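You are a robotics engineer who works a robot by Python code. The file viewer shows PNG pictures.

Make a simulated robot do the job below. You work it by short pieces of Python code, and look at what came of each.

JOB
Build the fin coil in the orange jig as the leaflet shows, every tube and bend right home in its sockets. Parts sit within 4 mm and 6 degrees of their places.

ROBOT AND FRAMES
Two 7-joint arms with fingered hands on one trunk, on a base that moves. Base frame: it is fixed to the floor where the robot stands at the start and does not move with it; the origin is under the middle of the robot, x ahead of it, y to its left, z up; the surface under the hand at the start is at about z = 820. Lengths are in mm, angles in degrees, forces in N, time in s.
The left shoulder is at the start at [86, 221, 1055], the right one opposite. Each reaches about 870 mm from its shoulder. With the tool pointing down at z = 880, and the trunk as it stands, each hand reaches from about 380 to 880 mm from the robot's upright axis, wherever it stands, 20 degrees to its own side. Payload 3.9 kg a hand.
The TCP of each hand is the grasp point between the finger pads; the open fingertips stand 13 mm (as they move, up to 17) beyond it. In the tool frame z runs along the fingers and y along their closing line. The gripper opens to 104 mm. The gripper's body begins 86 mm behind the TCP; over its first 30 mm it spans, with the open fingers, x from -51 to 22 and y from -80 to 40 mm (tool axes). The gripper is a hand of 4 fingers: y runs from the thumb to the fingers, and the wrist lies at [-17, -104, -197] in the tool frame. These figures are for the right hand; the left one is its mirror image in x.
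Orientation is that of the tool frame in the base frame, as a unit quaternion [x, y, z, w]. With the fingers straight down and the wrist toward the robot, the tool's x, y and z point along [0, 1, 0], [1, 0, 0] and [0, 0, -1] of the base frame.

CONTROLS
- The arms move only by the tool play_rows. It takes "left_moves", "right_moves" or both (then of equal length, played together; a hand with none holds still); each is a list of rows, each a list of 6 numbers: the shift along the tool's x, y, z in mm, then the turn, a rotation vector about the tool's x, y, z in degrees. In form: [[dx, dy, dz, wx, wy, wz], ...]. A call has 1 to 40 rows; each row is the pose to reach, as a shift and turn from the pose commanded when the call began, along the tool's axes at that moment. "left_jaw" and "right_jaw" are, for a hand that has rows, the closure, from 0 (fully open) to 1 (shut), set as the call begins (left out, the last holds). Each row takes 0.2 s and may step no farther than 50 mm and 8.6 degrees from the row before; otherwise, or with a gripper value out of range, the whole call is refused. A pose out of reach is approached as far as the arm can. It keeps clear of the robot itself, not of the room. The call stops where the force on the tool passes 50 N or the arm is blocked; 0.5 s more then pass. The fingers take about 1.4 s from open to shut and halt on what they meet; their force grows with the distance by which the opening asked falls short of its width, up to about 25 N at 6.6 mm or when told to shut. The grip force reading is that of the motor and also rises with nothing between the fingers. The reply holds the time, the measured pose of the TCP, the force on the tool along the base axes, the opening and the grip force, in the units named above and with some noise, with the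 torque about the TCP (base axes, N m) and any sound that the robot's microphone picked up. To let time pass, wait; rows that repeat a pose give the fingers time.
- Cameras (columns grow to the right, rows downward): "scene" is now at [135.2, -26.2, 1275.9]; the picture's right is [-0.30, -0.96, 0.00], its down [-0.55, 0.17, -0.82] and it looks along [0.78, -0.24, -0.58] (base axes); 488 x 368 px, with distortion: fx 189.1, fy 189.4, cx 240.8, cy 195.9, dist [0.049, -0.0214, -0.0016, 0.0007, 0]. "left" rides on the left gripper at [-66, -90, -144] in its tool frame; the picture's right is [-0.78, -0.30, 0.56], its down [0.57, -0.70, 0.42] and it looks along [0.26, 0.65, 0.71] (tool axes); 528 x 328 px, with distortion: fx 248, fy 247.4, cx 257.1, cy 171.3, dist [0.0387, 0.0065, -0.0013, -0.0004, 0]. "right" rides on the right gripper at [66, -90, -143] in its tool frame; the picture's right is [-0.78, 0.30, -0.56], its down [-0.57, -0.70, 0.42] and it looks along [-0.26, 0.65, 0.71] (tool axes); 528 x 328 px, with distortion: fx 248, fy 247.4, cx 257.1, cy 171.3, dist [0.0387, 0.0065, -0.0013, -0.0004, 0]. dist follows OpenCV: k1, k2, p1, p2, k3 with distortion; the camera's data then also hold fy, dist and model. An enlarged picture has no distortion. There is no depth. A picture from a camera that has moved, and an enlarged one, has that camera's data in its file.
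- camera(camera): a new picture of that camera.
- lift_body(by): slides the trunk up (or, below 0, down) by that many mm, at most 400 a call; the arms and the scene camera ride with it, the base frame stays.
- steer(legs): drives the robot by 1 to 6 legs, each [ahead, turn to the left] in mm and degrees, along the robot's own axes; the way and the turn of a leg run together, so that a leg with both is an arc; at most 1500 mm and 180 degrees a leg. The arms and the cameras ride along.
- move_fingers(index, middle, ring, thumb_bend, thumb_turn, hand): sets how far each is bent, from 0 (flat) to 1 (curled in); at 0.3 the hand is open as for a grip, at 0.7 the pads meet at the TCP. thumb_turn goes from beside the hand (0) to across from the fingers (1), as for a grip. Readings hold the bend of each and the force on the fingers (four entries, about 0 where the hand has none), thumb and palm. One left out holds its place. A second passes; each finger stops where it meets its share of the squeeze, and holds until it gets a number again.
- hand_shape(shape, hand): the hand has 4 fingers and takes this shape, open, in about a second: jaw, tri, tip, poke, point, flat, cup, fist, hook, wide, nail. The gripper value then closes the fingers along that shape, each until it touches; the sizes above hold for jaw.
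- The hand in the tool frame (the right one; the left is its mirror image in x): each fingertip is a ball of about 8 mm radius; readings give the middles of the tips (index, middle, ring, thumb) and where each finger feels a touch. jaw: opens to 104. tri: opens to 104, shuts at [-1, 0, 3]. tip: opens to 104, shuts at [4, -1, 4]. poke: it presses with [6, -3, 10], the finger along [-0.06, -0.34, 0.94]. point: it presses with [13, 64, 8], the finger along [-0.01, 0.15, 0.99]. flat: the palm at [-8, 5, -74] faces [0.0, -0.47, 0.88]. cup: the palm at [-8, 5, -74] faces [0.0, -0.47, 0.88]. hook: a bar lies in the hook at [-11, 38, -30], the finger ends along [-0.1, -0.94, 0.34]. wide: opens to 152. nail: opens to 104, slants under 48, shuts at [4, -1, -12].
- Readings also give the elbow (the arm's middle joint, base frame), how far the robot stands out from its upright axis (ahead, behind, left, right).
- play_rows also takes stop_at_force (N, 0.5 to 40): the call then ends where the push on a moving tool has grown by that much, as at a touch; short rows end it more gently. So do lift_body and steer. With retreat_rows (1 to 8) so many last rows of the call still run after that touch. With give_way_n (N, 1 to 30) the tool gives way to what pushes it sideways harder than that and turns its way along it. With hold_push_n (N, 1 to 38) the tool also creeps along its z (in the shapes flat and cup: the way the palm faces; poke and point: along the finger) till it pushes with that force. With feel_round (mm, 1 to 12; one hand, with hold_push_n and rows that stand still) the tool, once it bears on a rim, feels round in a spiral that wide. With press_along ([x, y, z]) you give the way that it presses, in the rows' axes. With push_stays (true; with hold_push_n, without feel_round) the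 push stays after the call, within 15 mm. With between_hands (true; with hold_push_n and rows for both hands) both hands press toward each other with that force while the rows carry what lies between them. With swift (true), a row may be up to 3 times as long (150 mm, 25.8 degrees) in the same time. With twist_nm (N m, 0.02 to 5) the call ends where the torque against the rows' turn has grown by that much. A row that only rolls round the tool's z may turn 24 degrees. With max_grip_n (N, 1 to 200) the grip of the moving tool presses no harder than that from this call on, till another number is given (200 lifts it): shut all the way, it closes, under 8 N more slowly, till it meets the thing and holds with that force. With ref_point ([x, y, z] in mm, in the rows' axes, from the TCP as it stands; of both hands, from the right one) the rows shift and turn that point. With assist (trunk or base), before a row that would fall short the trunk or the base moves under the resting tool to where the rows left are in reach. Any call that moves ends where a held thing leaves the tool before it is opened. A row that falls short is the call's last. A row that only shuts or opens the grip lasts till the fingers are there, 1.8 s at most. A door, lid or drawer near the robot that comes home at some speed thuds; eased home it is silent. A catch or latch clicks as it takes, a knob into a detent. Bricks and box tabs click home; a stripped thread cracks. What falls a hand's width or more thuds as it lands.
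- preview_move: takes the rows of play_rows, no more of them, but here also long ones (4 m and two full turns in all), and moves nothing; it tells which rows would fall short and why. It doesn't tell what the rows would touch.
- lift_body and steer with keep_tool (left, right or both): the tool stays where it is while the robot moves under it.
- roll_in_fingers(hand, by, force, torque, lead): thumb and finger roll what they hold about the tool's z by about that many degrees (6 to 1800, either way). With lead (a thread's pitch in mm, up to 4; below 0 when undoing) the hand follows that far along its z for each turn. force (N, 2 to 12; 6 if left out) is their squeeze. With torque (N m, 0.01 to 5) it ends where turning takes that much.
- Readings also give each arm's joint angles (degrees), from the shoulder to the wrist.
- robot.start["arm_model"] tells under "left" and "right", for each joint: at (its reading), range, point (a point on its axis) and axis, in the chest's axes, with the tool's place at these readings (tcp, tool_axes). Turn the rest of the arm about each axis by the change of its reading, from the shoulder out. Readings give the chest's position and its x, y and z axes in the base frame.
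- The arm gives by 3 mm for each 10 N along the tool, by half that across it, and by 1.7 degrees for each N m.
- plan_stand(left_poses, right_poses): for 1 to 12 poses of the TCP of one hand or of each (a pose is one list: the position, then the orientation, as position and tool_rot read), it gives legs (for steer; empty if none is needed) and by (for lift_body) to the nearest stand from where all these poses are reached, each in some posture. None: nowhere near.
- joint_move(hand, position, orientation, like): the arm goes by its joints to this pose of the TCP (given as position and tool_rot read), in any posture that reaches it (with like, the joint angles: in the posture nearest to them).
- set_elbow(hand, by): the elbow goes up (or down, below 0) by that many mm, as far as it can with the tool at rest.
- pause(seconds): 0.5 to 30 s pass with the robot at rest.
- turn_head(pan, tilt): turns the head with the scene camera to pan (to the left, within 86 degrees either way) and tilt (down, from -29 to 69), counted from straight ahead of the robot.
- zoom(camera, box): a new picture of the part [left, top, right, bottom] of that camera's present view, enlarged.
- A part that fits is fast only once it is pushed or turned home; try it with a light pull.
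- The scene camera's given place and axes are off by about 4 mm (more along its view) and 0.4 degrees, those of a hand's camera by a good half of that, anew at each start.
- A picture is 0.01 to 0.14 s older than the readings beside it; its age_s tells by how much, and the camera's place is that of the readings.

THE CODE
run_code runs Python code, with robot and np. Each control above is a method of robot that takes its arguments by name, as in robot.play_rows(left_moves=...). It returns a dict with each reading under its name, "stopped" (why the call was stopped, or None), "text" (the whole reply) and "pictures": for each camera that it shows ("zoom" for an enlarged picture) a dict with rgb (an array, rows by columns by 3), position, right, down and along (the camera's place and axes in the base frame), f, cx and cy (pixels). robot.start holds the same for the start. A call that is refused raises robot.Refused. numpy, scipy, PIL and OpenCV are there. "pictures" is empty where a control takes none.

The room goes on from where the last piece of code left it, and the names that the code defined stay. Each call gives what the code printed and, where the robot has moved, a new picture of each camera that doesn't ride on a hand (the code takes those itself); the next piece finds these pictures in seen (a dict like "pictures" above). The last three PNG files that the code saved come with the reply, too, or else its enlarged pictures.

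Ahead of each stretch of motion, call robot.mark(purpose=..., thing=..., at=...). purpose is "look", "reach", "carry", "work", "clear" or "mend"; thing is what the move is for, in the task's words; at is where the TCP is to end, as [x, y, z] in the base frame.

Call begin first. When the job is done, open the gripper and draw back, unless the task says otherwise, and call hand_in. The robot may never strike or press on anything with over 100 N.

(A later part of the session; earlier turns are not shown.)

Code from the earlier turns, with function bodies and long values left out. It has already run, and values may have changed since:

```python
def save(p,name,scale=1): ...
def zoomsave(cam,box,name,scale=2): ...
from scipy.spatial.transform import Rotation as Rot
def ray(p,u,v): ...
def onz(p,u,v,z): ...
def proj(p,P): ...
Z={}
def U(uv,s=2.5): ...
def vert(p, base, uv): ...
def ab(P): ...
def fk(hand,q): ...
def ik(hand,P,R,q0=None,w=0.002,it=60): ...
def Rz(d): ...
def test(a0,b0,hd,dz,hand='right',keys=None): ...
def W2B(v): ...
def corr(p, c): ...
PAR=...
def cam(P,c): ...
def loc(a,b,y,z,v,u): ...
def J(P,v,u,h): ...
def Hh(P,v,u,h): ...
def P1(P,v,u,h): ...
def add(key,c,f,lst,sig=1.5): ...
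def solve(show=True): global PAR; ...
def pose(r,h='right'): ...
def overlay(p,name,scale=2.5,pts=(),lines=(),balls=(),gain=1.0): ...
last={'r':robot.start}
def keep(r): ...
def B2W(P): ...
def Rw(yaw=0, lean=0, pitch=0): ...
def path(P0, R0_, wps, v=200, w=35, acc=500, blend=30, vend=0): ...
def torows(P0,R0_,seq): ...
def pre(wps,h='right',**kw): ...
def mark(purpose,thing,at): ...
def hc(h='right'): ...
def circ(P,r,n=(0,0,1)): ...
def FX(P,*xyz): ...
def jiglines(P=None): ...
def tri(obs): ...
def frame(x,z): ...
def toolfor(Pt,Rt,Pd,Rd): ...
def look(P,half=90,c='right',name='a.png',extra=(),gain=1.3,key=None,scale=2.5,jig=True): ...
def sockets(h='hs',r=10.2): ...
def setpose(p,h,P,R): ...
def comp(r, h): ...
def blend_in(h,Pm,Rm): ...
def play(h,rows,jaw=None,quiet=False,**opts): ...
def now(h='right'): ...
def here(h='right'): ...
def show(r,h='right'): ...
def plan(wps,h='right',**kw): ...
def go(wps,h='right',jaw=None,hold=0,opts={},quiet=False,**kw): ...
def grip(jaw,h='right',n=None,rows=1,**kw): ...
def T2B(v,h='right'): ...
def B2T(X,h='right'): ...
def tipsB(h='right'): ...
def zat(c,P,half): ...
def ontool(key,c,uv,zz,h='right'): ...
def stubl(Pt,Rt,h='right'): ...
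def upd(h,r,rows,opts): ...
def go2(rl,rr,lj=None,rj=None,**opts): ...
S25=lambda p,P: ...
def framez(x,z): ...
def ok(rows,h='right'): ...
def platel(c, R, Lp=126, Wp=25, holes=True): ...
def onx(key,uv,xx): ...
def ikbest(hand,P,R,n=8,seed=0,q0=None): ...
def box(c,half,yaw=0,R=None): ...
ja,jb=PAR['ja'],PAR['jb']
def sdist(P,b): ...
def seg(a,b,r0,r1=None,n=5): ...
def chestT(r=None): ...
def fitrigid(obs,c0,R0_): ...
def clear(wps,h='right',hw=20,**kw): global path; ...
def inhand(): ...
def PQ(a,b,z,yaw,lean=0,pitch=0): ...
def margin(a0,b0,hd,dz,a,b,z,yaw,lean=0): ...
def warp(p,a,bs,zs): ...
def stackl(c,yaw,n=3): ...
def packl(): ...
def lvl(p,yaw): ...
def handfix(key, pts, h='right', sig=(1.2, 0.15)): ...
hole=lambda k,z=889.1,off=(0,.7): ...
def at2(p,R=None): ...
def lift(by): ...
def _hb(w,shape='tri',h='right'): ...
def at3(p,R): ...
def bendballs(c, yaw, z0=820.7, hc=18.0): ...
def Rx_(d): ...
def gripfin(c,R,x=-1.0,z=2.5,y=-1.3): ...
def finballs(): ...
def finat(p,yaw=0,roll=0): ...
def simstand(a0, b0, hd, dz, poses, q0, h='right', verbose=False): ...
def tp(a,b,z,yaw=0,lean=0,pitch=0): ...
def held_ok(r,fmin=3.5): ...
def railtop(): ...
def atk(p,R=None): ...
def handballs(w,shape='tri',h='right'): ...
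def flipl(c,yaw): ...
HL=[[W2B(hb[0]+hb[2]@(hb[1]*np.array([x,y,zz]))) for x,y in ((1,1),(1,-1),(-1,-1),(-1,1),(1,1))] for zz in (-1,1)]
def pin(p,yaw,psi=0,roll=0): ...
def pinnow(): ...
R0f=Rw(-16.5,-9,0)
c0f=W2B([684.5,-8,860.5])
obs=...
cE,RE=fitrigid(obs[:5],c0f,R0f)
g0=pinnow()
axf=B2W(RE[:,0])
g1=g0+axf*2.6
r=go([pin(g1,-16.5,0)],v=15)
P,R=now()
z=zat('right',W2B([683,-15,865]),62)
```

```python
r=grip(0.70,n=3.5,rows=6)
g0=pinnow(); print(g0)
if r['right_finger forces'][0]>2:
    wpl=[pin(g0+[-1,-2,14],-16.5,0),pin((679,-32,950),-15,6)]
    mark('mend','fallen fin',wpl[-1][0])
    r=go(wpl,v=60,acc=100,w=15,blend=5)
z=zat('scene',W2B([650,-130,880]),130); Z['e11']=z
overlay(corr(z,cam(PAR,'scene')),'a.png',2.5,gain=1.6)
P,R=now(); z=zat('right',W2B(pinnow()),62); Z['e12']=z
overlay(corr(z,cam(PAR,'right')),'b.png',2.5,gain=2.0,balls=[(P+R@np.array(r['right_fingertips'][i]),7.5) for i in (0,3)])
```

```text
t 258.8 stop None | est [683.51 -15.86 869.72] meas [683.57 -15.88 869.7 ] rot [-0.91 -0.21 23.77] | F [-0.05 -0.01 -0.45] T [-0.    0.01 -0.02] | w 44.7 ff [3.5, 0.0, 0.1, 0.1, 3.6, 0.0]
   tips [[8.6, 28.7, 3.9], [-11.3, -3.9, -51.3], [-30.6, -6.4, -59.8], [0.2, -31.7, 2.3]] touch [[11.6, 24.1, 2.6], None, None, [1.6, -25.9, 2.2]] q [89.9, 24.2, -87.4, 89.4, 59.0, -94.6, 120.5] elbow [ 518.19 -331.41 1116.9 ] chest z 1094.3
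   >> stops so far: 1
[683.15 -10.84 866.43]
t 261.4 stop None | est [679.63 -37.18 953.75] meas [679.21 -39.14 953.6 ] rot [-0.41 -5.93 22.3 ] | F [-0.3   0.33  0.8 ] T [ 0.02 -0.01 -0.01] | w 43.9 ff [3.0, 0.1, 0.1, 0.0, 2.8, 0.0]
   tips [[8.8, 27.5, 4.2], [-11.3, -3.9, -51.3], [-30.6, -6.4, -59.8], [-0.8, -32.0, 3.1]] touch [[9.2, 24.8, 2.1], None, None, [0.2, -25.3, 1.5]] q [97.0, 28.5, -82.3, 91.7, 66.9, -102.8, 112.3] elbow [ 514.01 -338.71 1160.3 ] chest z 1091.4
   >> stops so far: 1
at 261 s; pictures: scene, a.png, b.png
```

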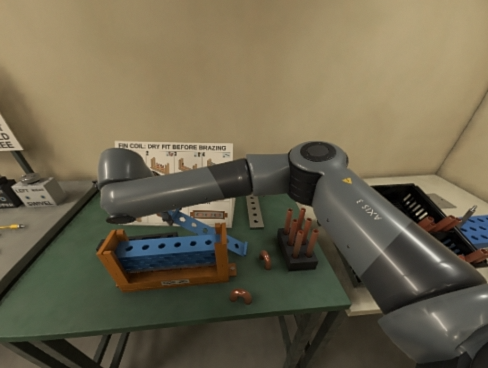

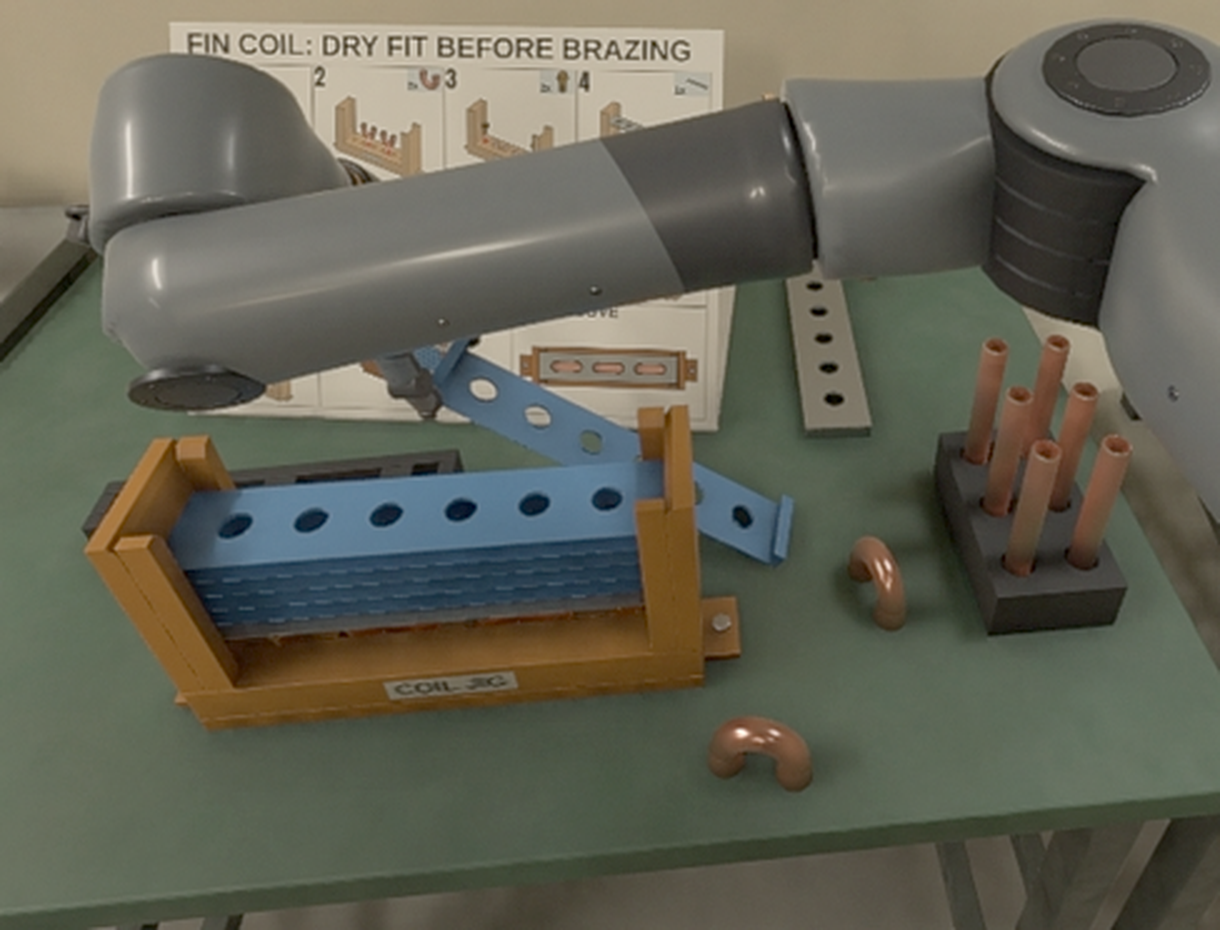

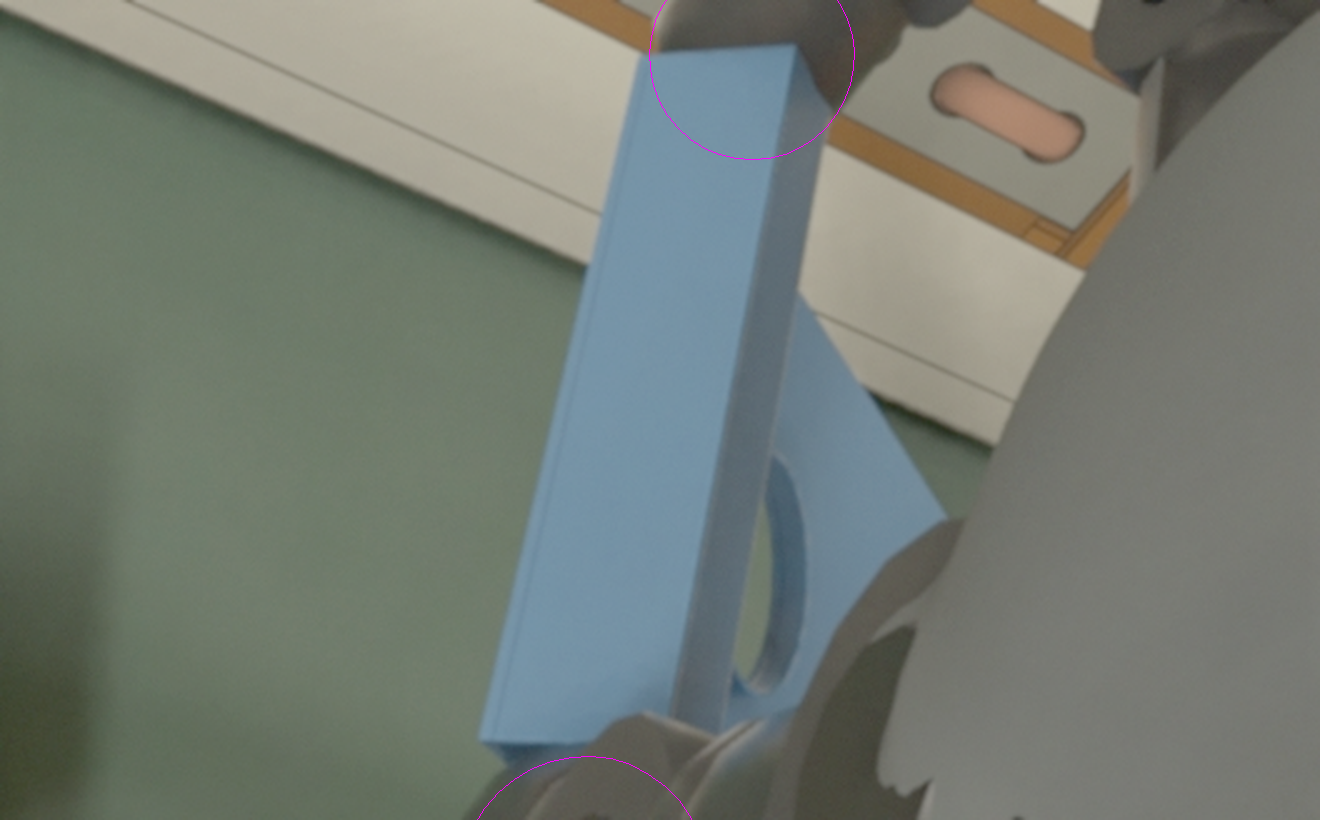

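```python
TI=np.array([8.7,28.0,4.0]); TT=np.array([-0.3,-32.0,2.8]); GP=(TI+TT)/2
ey=(TI-TT)/np.linalg.norm(TI-TT); ez=np.array([0,0,1.])-ey*ey[2]; ez/=np.linalg.norm(ez); RP=np.c_[np.cross(ey,ez),ey,ez]
wpl=[pin((672,-60,1030),-14,4),pin((664,-88,1095),-12,2)]
kw=dict(v=70,acc=100,w=15,blend=30)
if clear(wpl,hw=32,shape='tip',lim=15,**kw):
    mark('mend','fallen fin',wpl[-1][0])
    r=go(wpl,**kw)
    z=zat('scene',W2B([650,-110,970]),150); Z['e11']=z
    overlay(corr(z,cam(PAR,'scene')),'a.png',2.5,gain=1.6)
    P,R=now(); z=zat('right',W2B(pinnow()+[0,0,-30]),110); Z['e12']=z
    overlay(corr(z,cam(PAR,'right')),'b.png',2.5,gain=2.0,balls=[(P+R@np.array(r['right_fingertips'][i]),7.5) for i in (0,3)])
```

```text
15 rows; near: {} | end q [ 104.   43.  -71.  102.   75. -110.  106.]
t 264.7 stop None | est [ 664.86  -92.38 1098.59] meas [ 664.51  -92.01 1098.5 ] rot [-1.   -2.15 20.52] | F [ 0.17  0.15 -0.2 ] T [-0.02  0.01 -0.03] | w 43.7 ff [2.8, 0.0, 0.0, 0.1, 2.6, 0.0]
   tips [[8.8, 27.5, 4.2], [-11.3, -3.9, -51.3], [-30.6, -6.4, -59.8], [-1.3, -30.8, 2.2]] touch [[7.8, 22.0, 2.7], None, None, [0.8, -26.2, -2.7]] q [113.7, 45.9, -81.9, 102.5, 83.1, -101.8, 107.5] elbow [ 485.16 -407.73 1265.4 ] chest z 1095.3
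   >> stops so far: 1
at 265 s; pictures: scene, a.png, b.png
```

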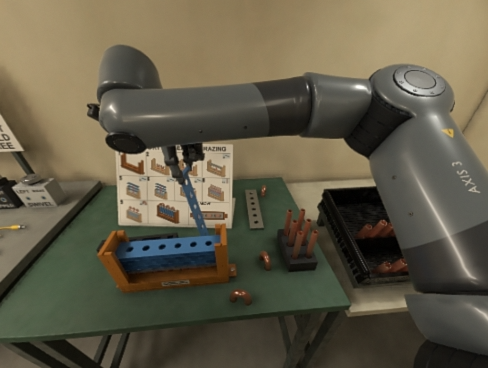

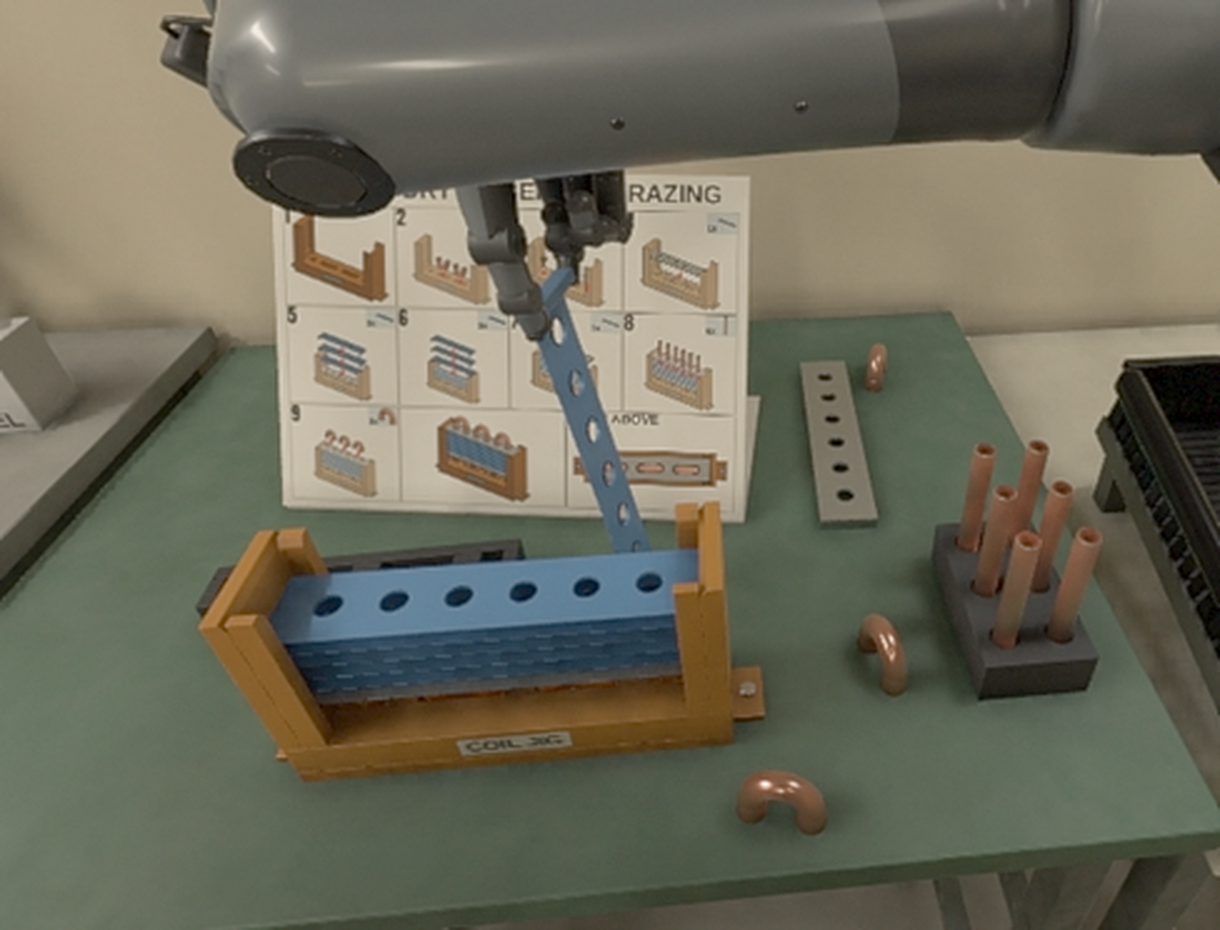

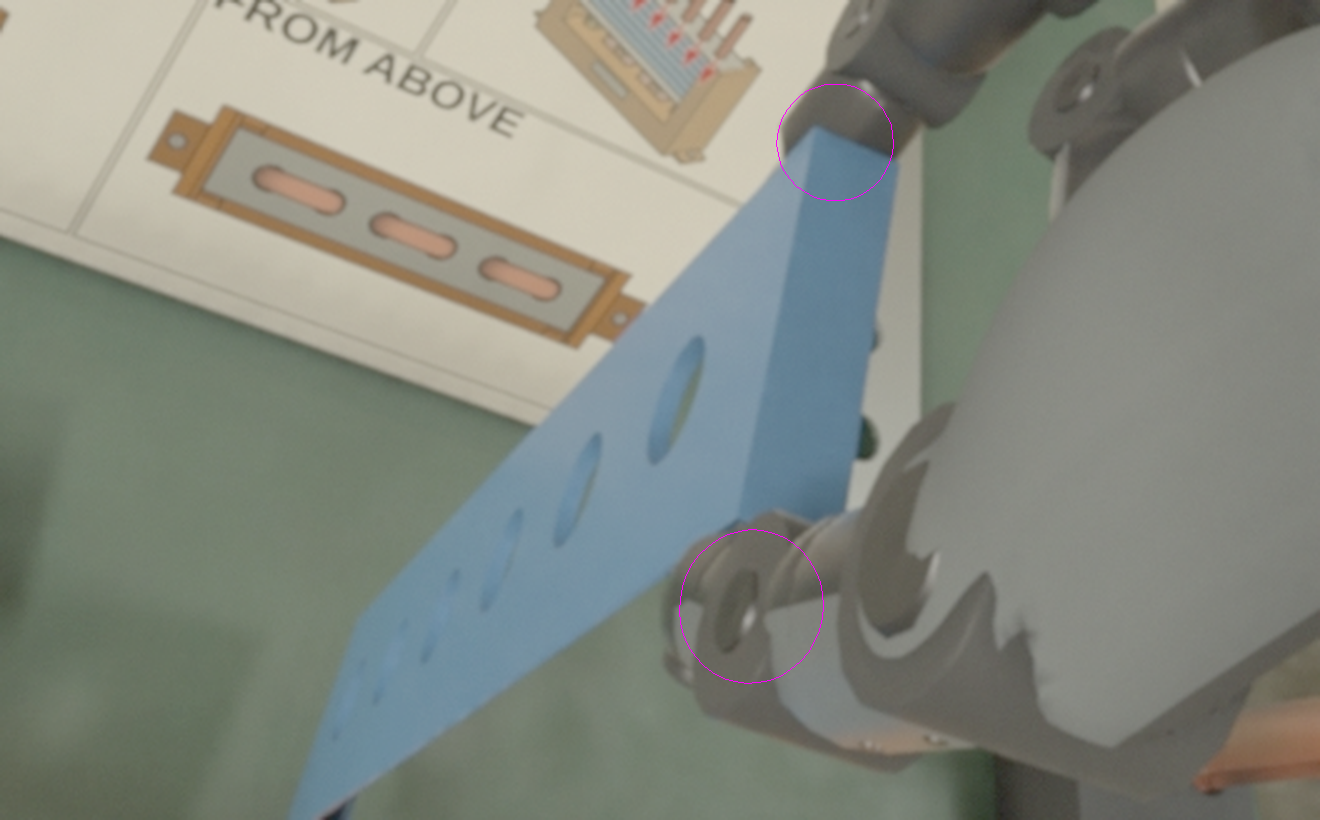

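```python
obs=[('e12','right',uv,(x,0,0)) for uv,x in zip(((676,400),(578,489),(502,560),(441,615),(390,661),(349,698)),(-95,-57,-19,19,57,95))]+[('e12','right',(816,126),(-126,25,0)),('e12','right',(900,157),(-126,25,11.57)),('e12','right',(355,628),(126,25,0))]+[('e11','scene',uv,(x,0,1)) for uv,x in zip(((558,330),(576,380),(592,428),(608,472),(623,512)),(-95,-57,-19,19,57))]
def Rfin(yaw,th): return Rw(yaw,0,0)@Rot.from_euler('y',-(90-th),degrees=True).as_matrix()   # th = tilt from hanging, + = low end to the left
print(B2W(Rfin(0,0)[:,0]),B2W(Rfin(0,0)[:,2]),B2W(Rfin(0,90)[:,0]))
cH,RH=fitrigid(obs,W2B([662,-95,975]),Rfin(-12,-5))
def finrep(c,R_):
    x=B2W(R_[:,0]); y=B2W(R_[:,1]); P,R=now()
    print('A',B2W(c-126*R_[:,0]).round(1),'B',B2W(c+126*R_[:,0]).round(1),'x',x.round(3),'y',y.round(3),'yaw',np.degrees(np.arctan2(y[1],y[0])).round(1),'tilt',np.degrees(np.arctan2(x@np.cross([0,0,1],y),-x[2])).round(1))
    print('balls in fin',[(R_.T@(P+R@np.array(last['r']['right_fingertips'][i])-c)).round(1) for i in (0,3)])
finrep(cH,RH)
```

```text
[ 0.  0. -1.] [-0. -1. -0.] [0. 1. 0.]
rms px 2.180579485325655
A [ 666.7  -81.4 1102.4] B [ 649.3 -119.3  853.8] x [-0.07 -0.15 -0.99] y [ 0.98 -0.2  -0.04] yaw -11.6 tilt -9.3
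balls in fin [array([-118.5,   29.2,    5.7]), array([-117.1,  -29.9,    6.4])]
at 265 s; pictures: none, as the robot has not moved
```

```python
g0=pinnow(); print(g0)
wpl=[pin(g0+[0,0,12],-8,-18),pin((662,-95,1125),0,-42)]
kw=dict(v=60,acc=100,w=22,blend=5)
if clear(wpl,hw=32,shape='tip',lim=15,**kw):
    r=grip(0.70,n=9,rows=4)
    if r['right_finger forces'][0]>5 and r['right_width']>39:
        mark('mend','fallen fin',wpl[-1][0])
        r=go(wpl,**kw)
    z=zat('scene',W2B([650,-70,1000]),150); Z['e13']=z
    overlay(corr(z,cam(PAR,'scene')),'a.png',2.5,gain=1.6)
    P,R=now(); z=zat('right',W2B(pinnow()+[0,25,-50]),130); Z['e14']=z
    overlay(corr(z,cam(PAR,'right')),'b.png',2.5,gain=2.0,balls=[(P+R@np.array(r['right_fingertips'][i]),7.5) for i in (0,3)])
```

```text
[ 664.49  -87.88 1095.01]
14 rows; near: {} | end q [ 95.  76. -70. 127.  72. -60. 118.]
t 265.9 stop None | est [ 665.08  -92.23 1098.57] meas [ 664.36  -91.85 1098.4 ] rot [-0.96 -2.21 20.56] | F [-0.11  0.09 -0.26] T [-0.01  0.01 -0.02] | w 35.3 ff [5.3, 0.0, 0.0, 0.0, 6.9, 0.0]
   tips [[9.7, 23.5, 5.0], [-11.2, -3.7, -55.4], [-30.2, -5.8, -62.1], [0.5, -26.1, 1.8]] touch [[8.1, 22.4, 2.7], None, None, [0.1, -26.8, -5.3]] q [113.7, 45.9, -81.9, 102.5, 83.1, -101.8, 107.5] elbow [ 485.16 -407.73 1265.4 ] chest z 1095.3
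   >> stops so far: 1
at 266 s; pictures: scene, a.png, b.png
```

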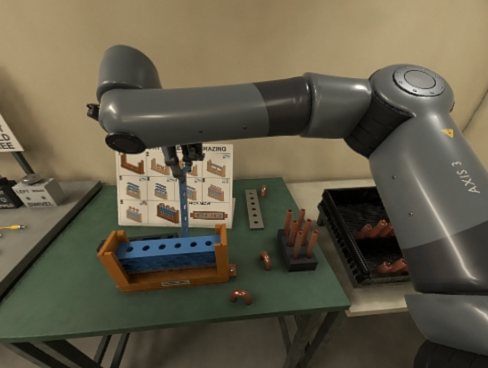

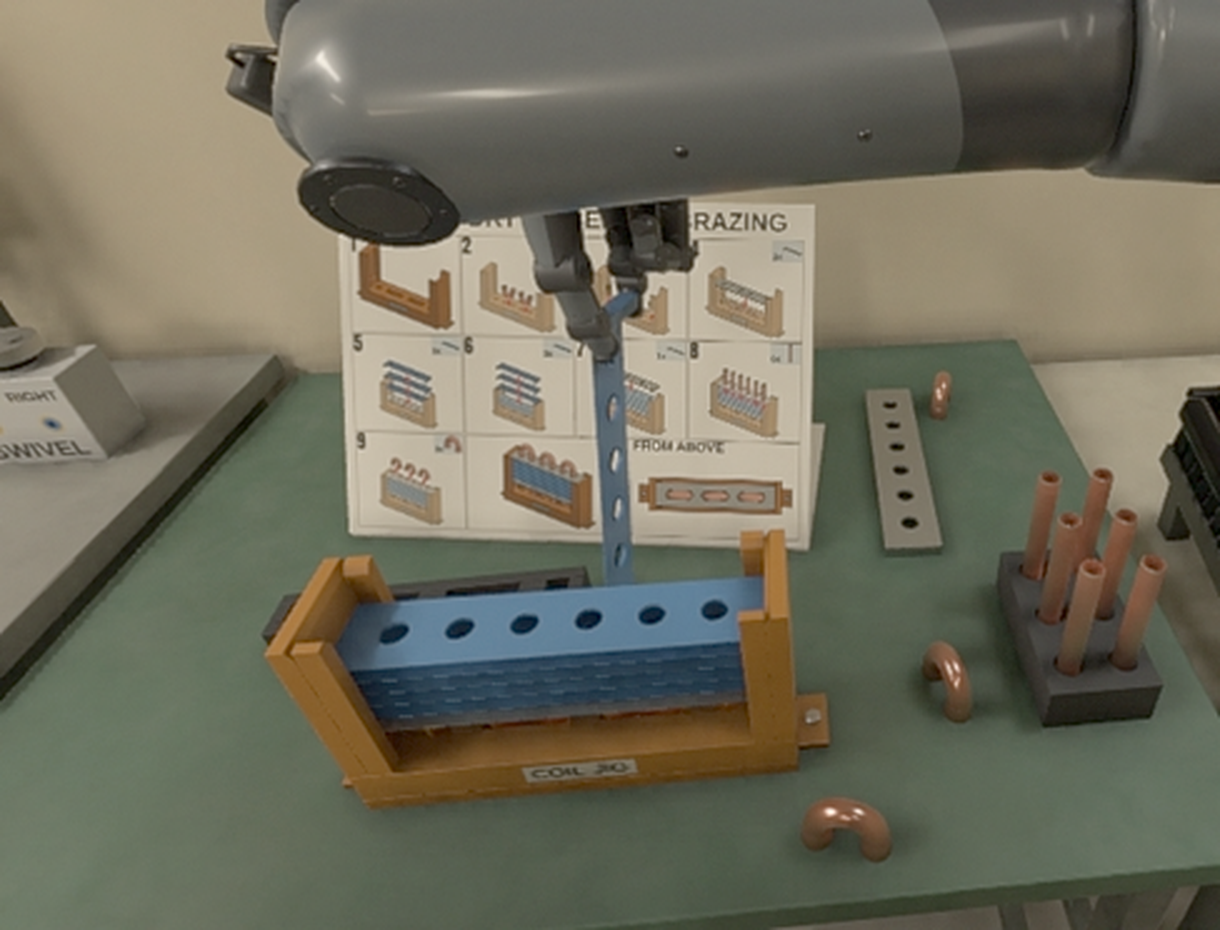

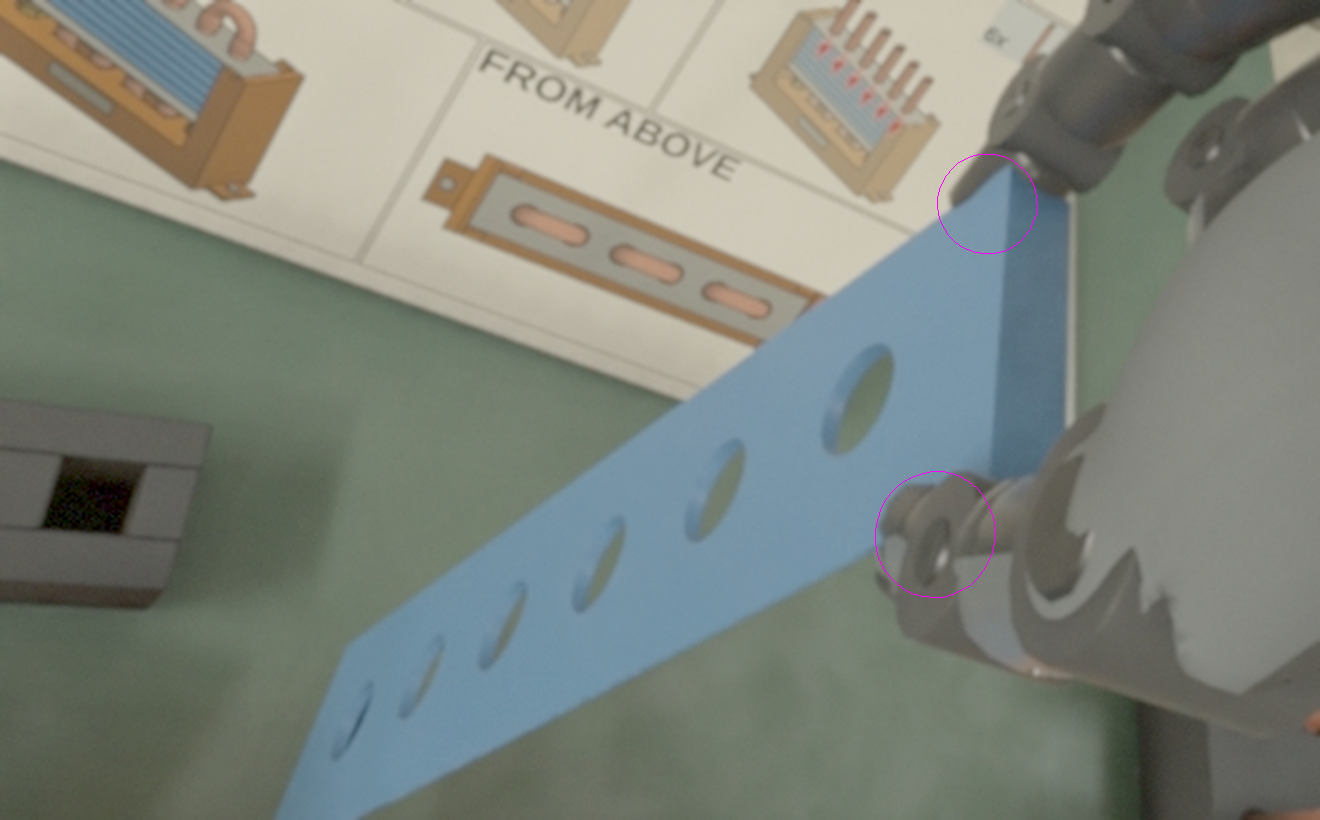

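```python
obs=[('e14','right',uv,(x,0,0)) for uv,x in zip(((858,399),(715,489),(599,564),(503,626),(422,677),(353,720)),(-95,-57,-19,19,57,95))]+[('e14','right',(1010,171),(-126,25,0)),('e14','right',(1070,200),(-126,25,11.57)),('e14','right',(345,648),(126,25,0))]+[('e13','scene',uv,(x,0,1)) for uv,x in zip(((612,406),(615,458),(617,508),(619,555)),(-57,-19,19,57))]
cH,RH=fitrigid(obs,cH,RH); finrep(cH,RH)
z=zat('scene',W2B(pinnow()),25); Z['e15']=z
overlay(corr(z,cam(PAR,'scene')),'a.png',2.5,gain=2.0)
z=zat('right',W2B(pinnow()),50); Z['e16']=z
overlay(corr(z,cam(PAR,'right')),'b.png',2.5,gain=2.0)
```

```text
rms px 1.5237118452180414
A [ 666.8  -83.5 1109.1] B [628.6 -56.7 861.5] x [-0.15  0.11 -0.98] y [ 0.97 -0.18 -0.17] yaw -10.3 tilt 4.4
balls in fin [array([-115.4,   27. ,    4.6]), array([-109.2,  -23.1,    5.2])]
at 266 s; pictures: a.png, b.png
```

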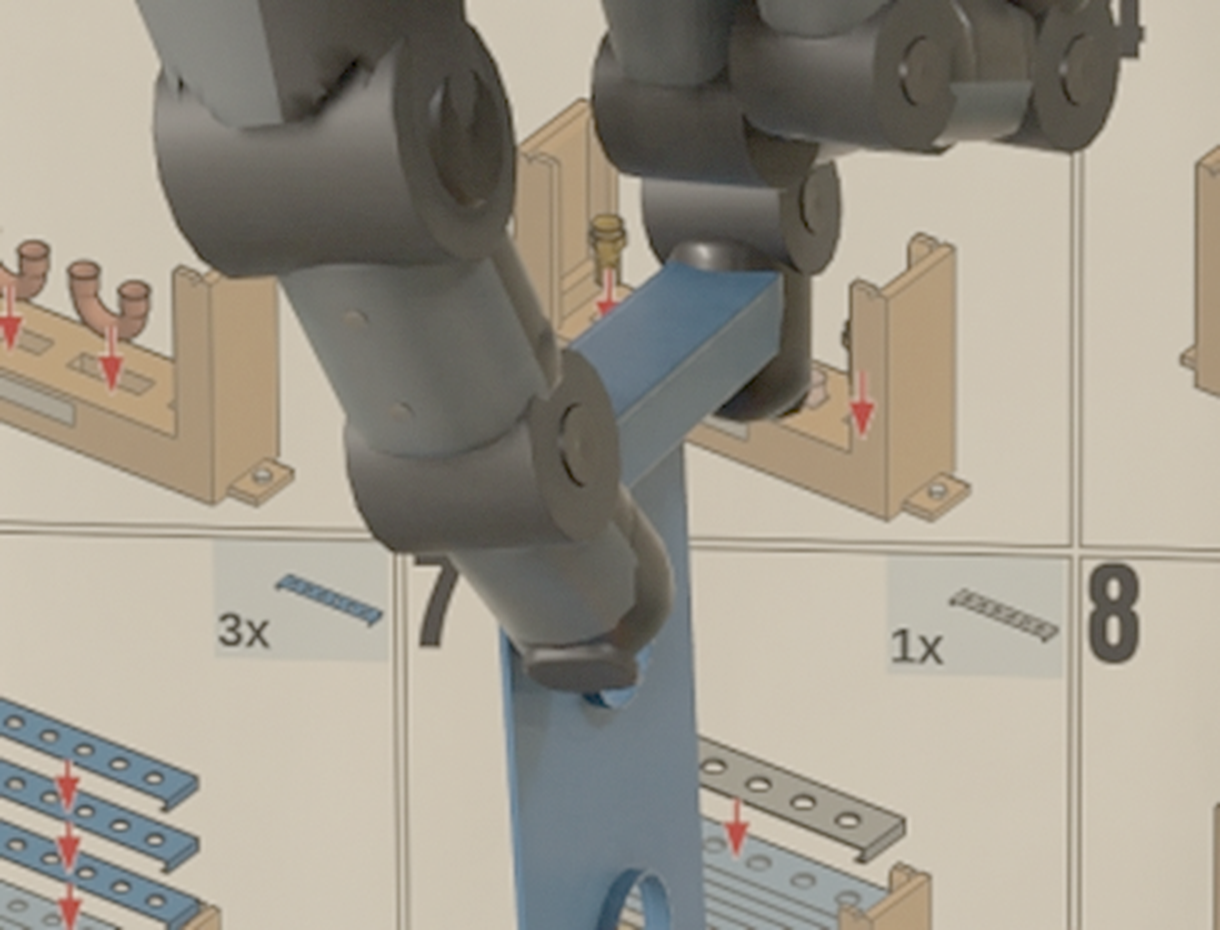

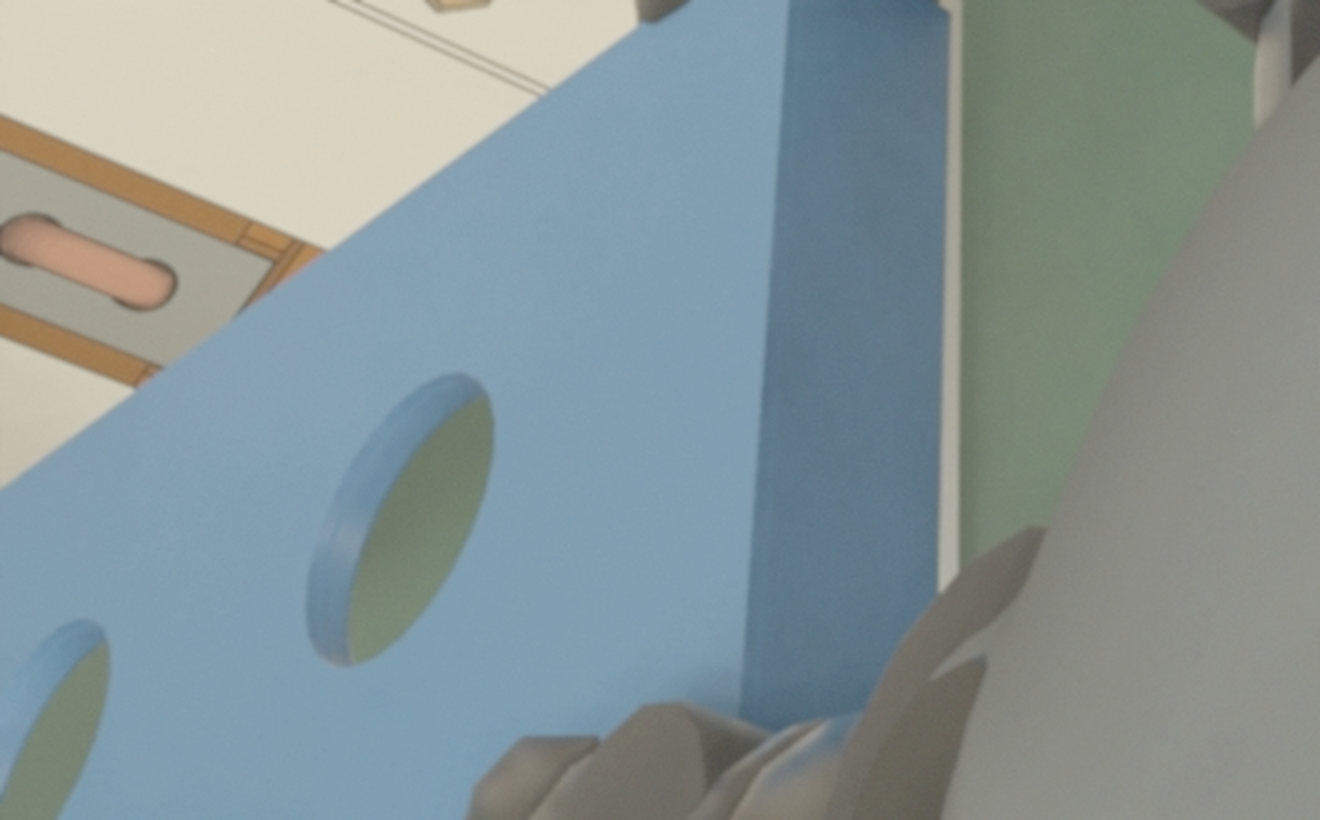

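```python
P,R=now(); PtP=R.T@(cH-P); RtP=R.T@RH
def finB(pB,th,yaw=0):
    Rd_=Rfin(yaw,th); R_=Rd_@RtP.T; c=W2B(pB)-126*Rd_[:,0]; return (B2W(c-R_@PtP),R_)
wpl=[finB((645,-45,880),9,-8),finB((655,10,925),22,-3),finB((645,60,1008),29,0)]
kw=dict(v=70,acc=100,w=14,blend=20)
if clear(wpl,hw=26,shape='tip',held=finballs(),lim=20,**kw):
    mark('mend','fallen fin',wpl[-1][0])
    r=go(wpl,opts=dict(max_grip_n=5.5),**kw)
    z=zat('scene',inhand()[0],170); Z['e17']=z
    overlay(corr(z,cam(PAR,'scene')),'a.png',2.5,gain=1.6,lines=platel(*inhand()))
    z=zat('right',inhand()[0]-inhand()[1][:,0]*40,150); Z['e18']=z
    overlay(corr(z,cam(PAR,'right')),'b.png',2.5,gain=2.0,lines=platel(*inhand()))
```

```text
18 rows; near: {('base', 'held'): (7.0, 0), ('coil', 'held'): (14.8, 0)} | end q [115.  58. -71. 112.  78. -88. 113.]
t 269.9 stop None | est [ 646.74  -66.21 1215.31] meas [ 646.06  -66.36 1215.3 ] rot [-8.42 23.17 12.61] | F [-0.85  0.07 -0.9 ] T [-0.05 -0.    0.03] | w 36.5 ff [3.6, 0.0, 0.0, 0.1, 5.4, 0.0]
   tips [[9.7, 23.5, 5.0], [-11.7, -3.4, -52.3], [-29.9, -4.8, -59.7], [-1.6, -26.8, 3.0]] touch [[8.3, 22.2, -0.8], None, None, [0.1, -27.2, -5.0]] q [115.1, 57.9, -70.7, 111.7, 78.6, -88.7, 112.6] elbow [ 464.43 -467.61 1273.3 ] chest z 1093.5
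   >> stops so far: 1
at 270 s; pictures: scene, a.png, b.png
```

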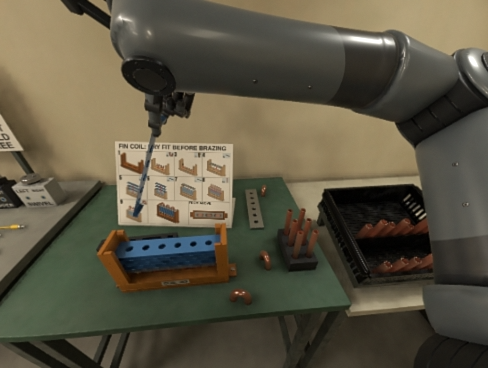

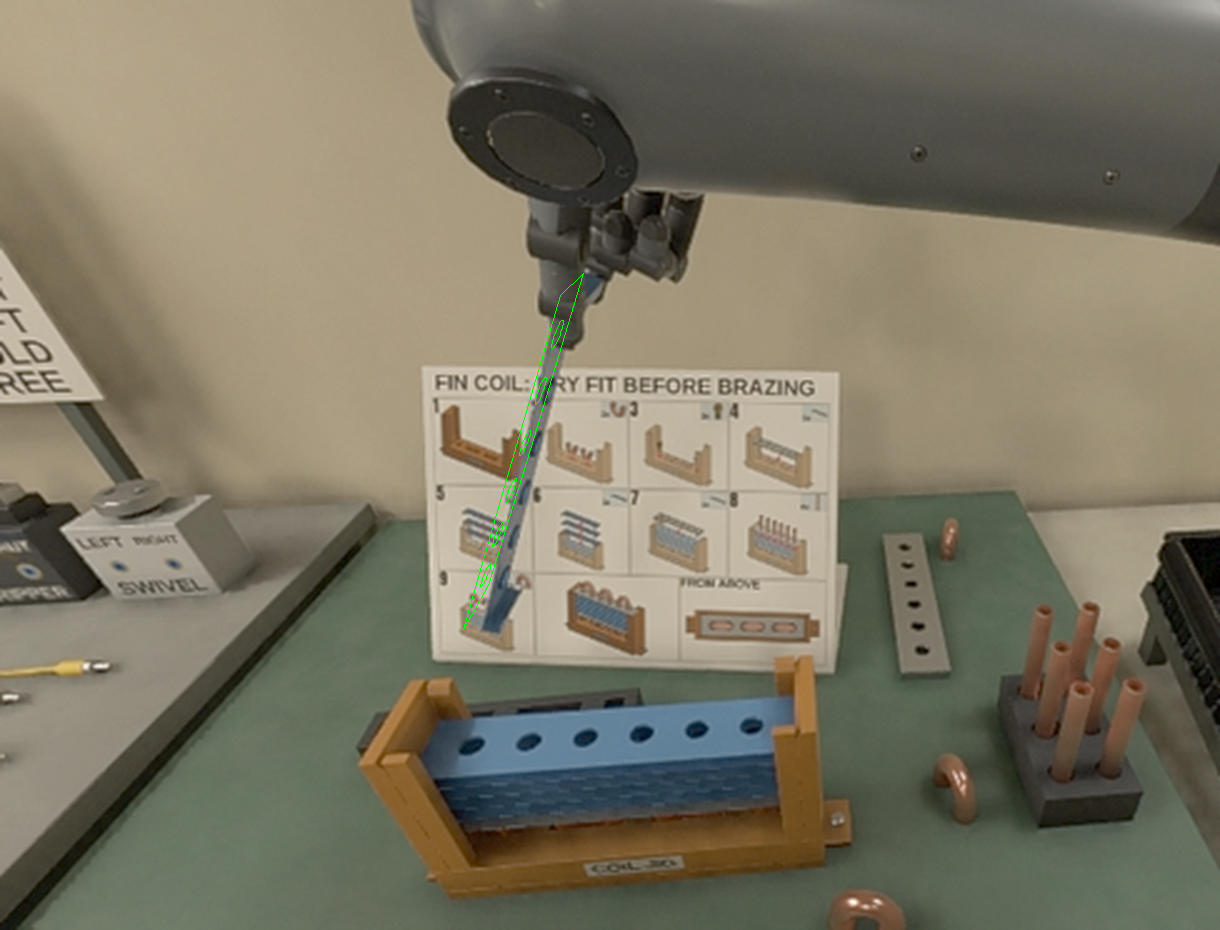

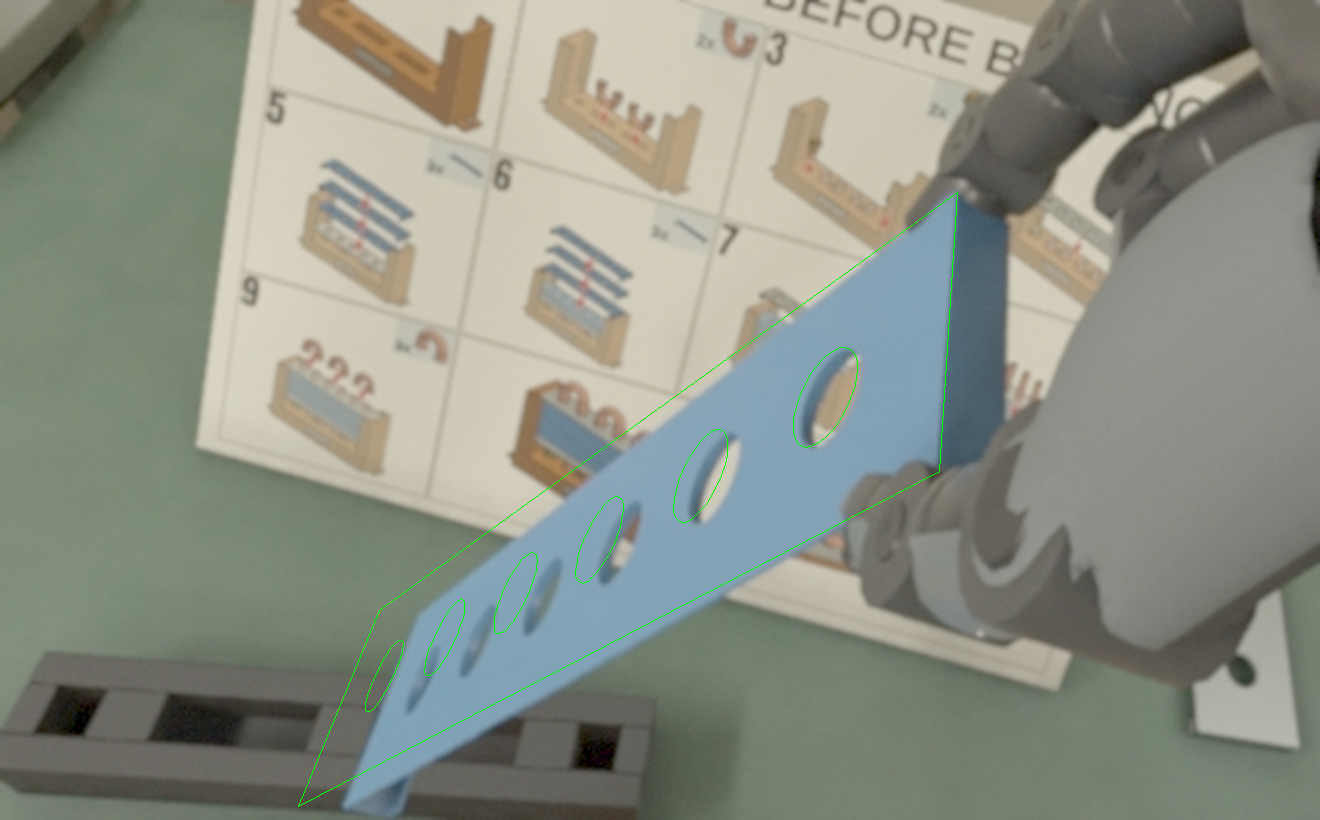

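```python
obs=[('e18','right',uv,(x,0,0)) for uv,x in zip(((831,399),(715,477),(620,543),(543,597),(478,642),(423,679)),(-95,-57,-19,19,57,95))]+[('e18','right',(957,197),(-126,25,0)),('e18','right',(421,611),(126,25,0)),('e18','right',(343,807),(126,-25,0)),('e17','scene',(482,628),(126,-25,0)),('e17','scene',(499,634),(126,-25,11.57))]
cH,RH=fitrigid(obs,*inhand()); finrep(cH,RH)
P,R=now(); PtP=R.T@(cH-P); RtP=R.T@RH
wpl=[finB((600,72,1008),30),finB((ja,80.5,1003),31),finB((ja,81,993),31)]
kw=dict(v=70,acc=100,w=14,blend=12)
if clear(wpl,hw=26,shape='tip',held=finballs(),lim=20,**kw):
    mark('mend','fallen fin',wpl[-1][0])
    r=go(wpl,**kw)
    Bp=inhand()[0]+inhand()[1][:,0]*115
    z=zat('scene',Bp,50); Z['e19']=z
    overlay(corr(z,cam(PAR,'scene')),'a.png',2.5,gain=1.6,lines=platel(*inhand())+railtop())
    z=zat('right',Bp,90); Z['e20']=z
    overlay(corr(z,cam(PAR,'right')),'b.png',2.5,gain=1.8,lines=platel(*inhand())+railtop())
```

```text
rms px 1.5685384689655752
A [ 644.4  -62.2 1228.8] B [ 647.2   50.  1003.2] x [ 0.01  0.45 -0.9 ] y [ 1.   -0.01  0.01] yaw -0.8 tilt 26.5
balls in fin [array([-114.7,   27.7,    4.2]), array([-107.8,  -23.4,    7. ])]
10 rows; near: {('rail11', 'held'): (10.2, 9), ('rail1-1', 'held'): (10.2, 9), ('wallL', 'held'): (15.0, 9)} | end q [116.  60. -67. 125.  80. -90. 127.]
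t 272.1 stop None | est [ 568.59  -51.67 1195.26] meas [ 567.52  -51.31 1195.5 ] rot [-7.51 27.82 12.24] | F [ 0.79 -0.61 -0.7 ] T [-0.01  0.04  0.  ] | w 36.5 ff [3.8, 0.1, 0.0, 0.0, 5.4, 0.0]
   tips [[9.7, 23.5, 5.0], [-11.7, -3.4, -52.3], [-29.9, -4.8, -59.7], [-1.6, -26.8, 3.0]] touch [[8.7, 21.8, -1.3], None, None, [0.1, -27.6, -5.1]] q [115.6, 60.0, -67.5, 125.8, 80.4, -89.6, 127.2] elbow [ 457.   -476.25 1280.1 ] chest z 1094.1
   >> stops so far: 1
at 272 s; pictures: scene, a.png, b.png
```

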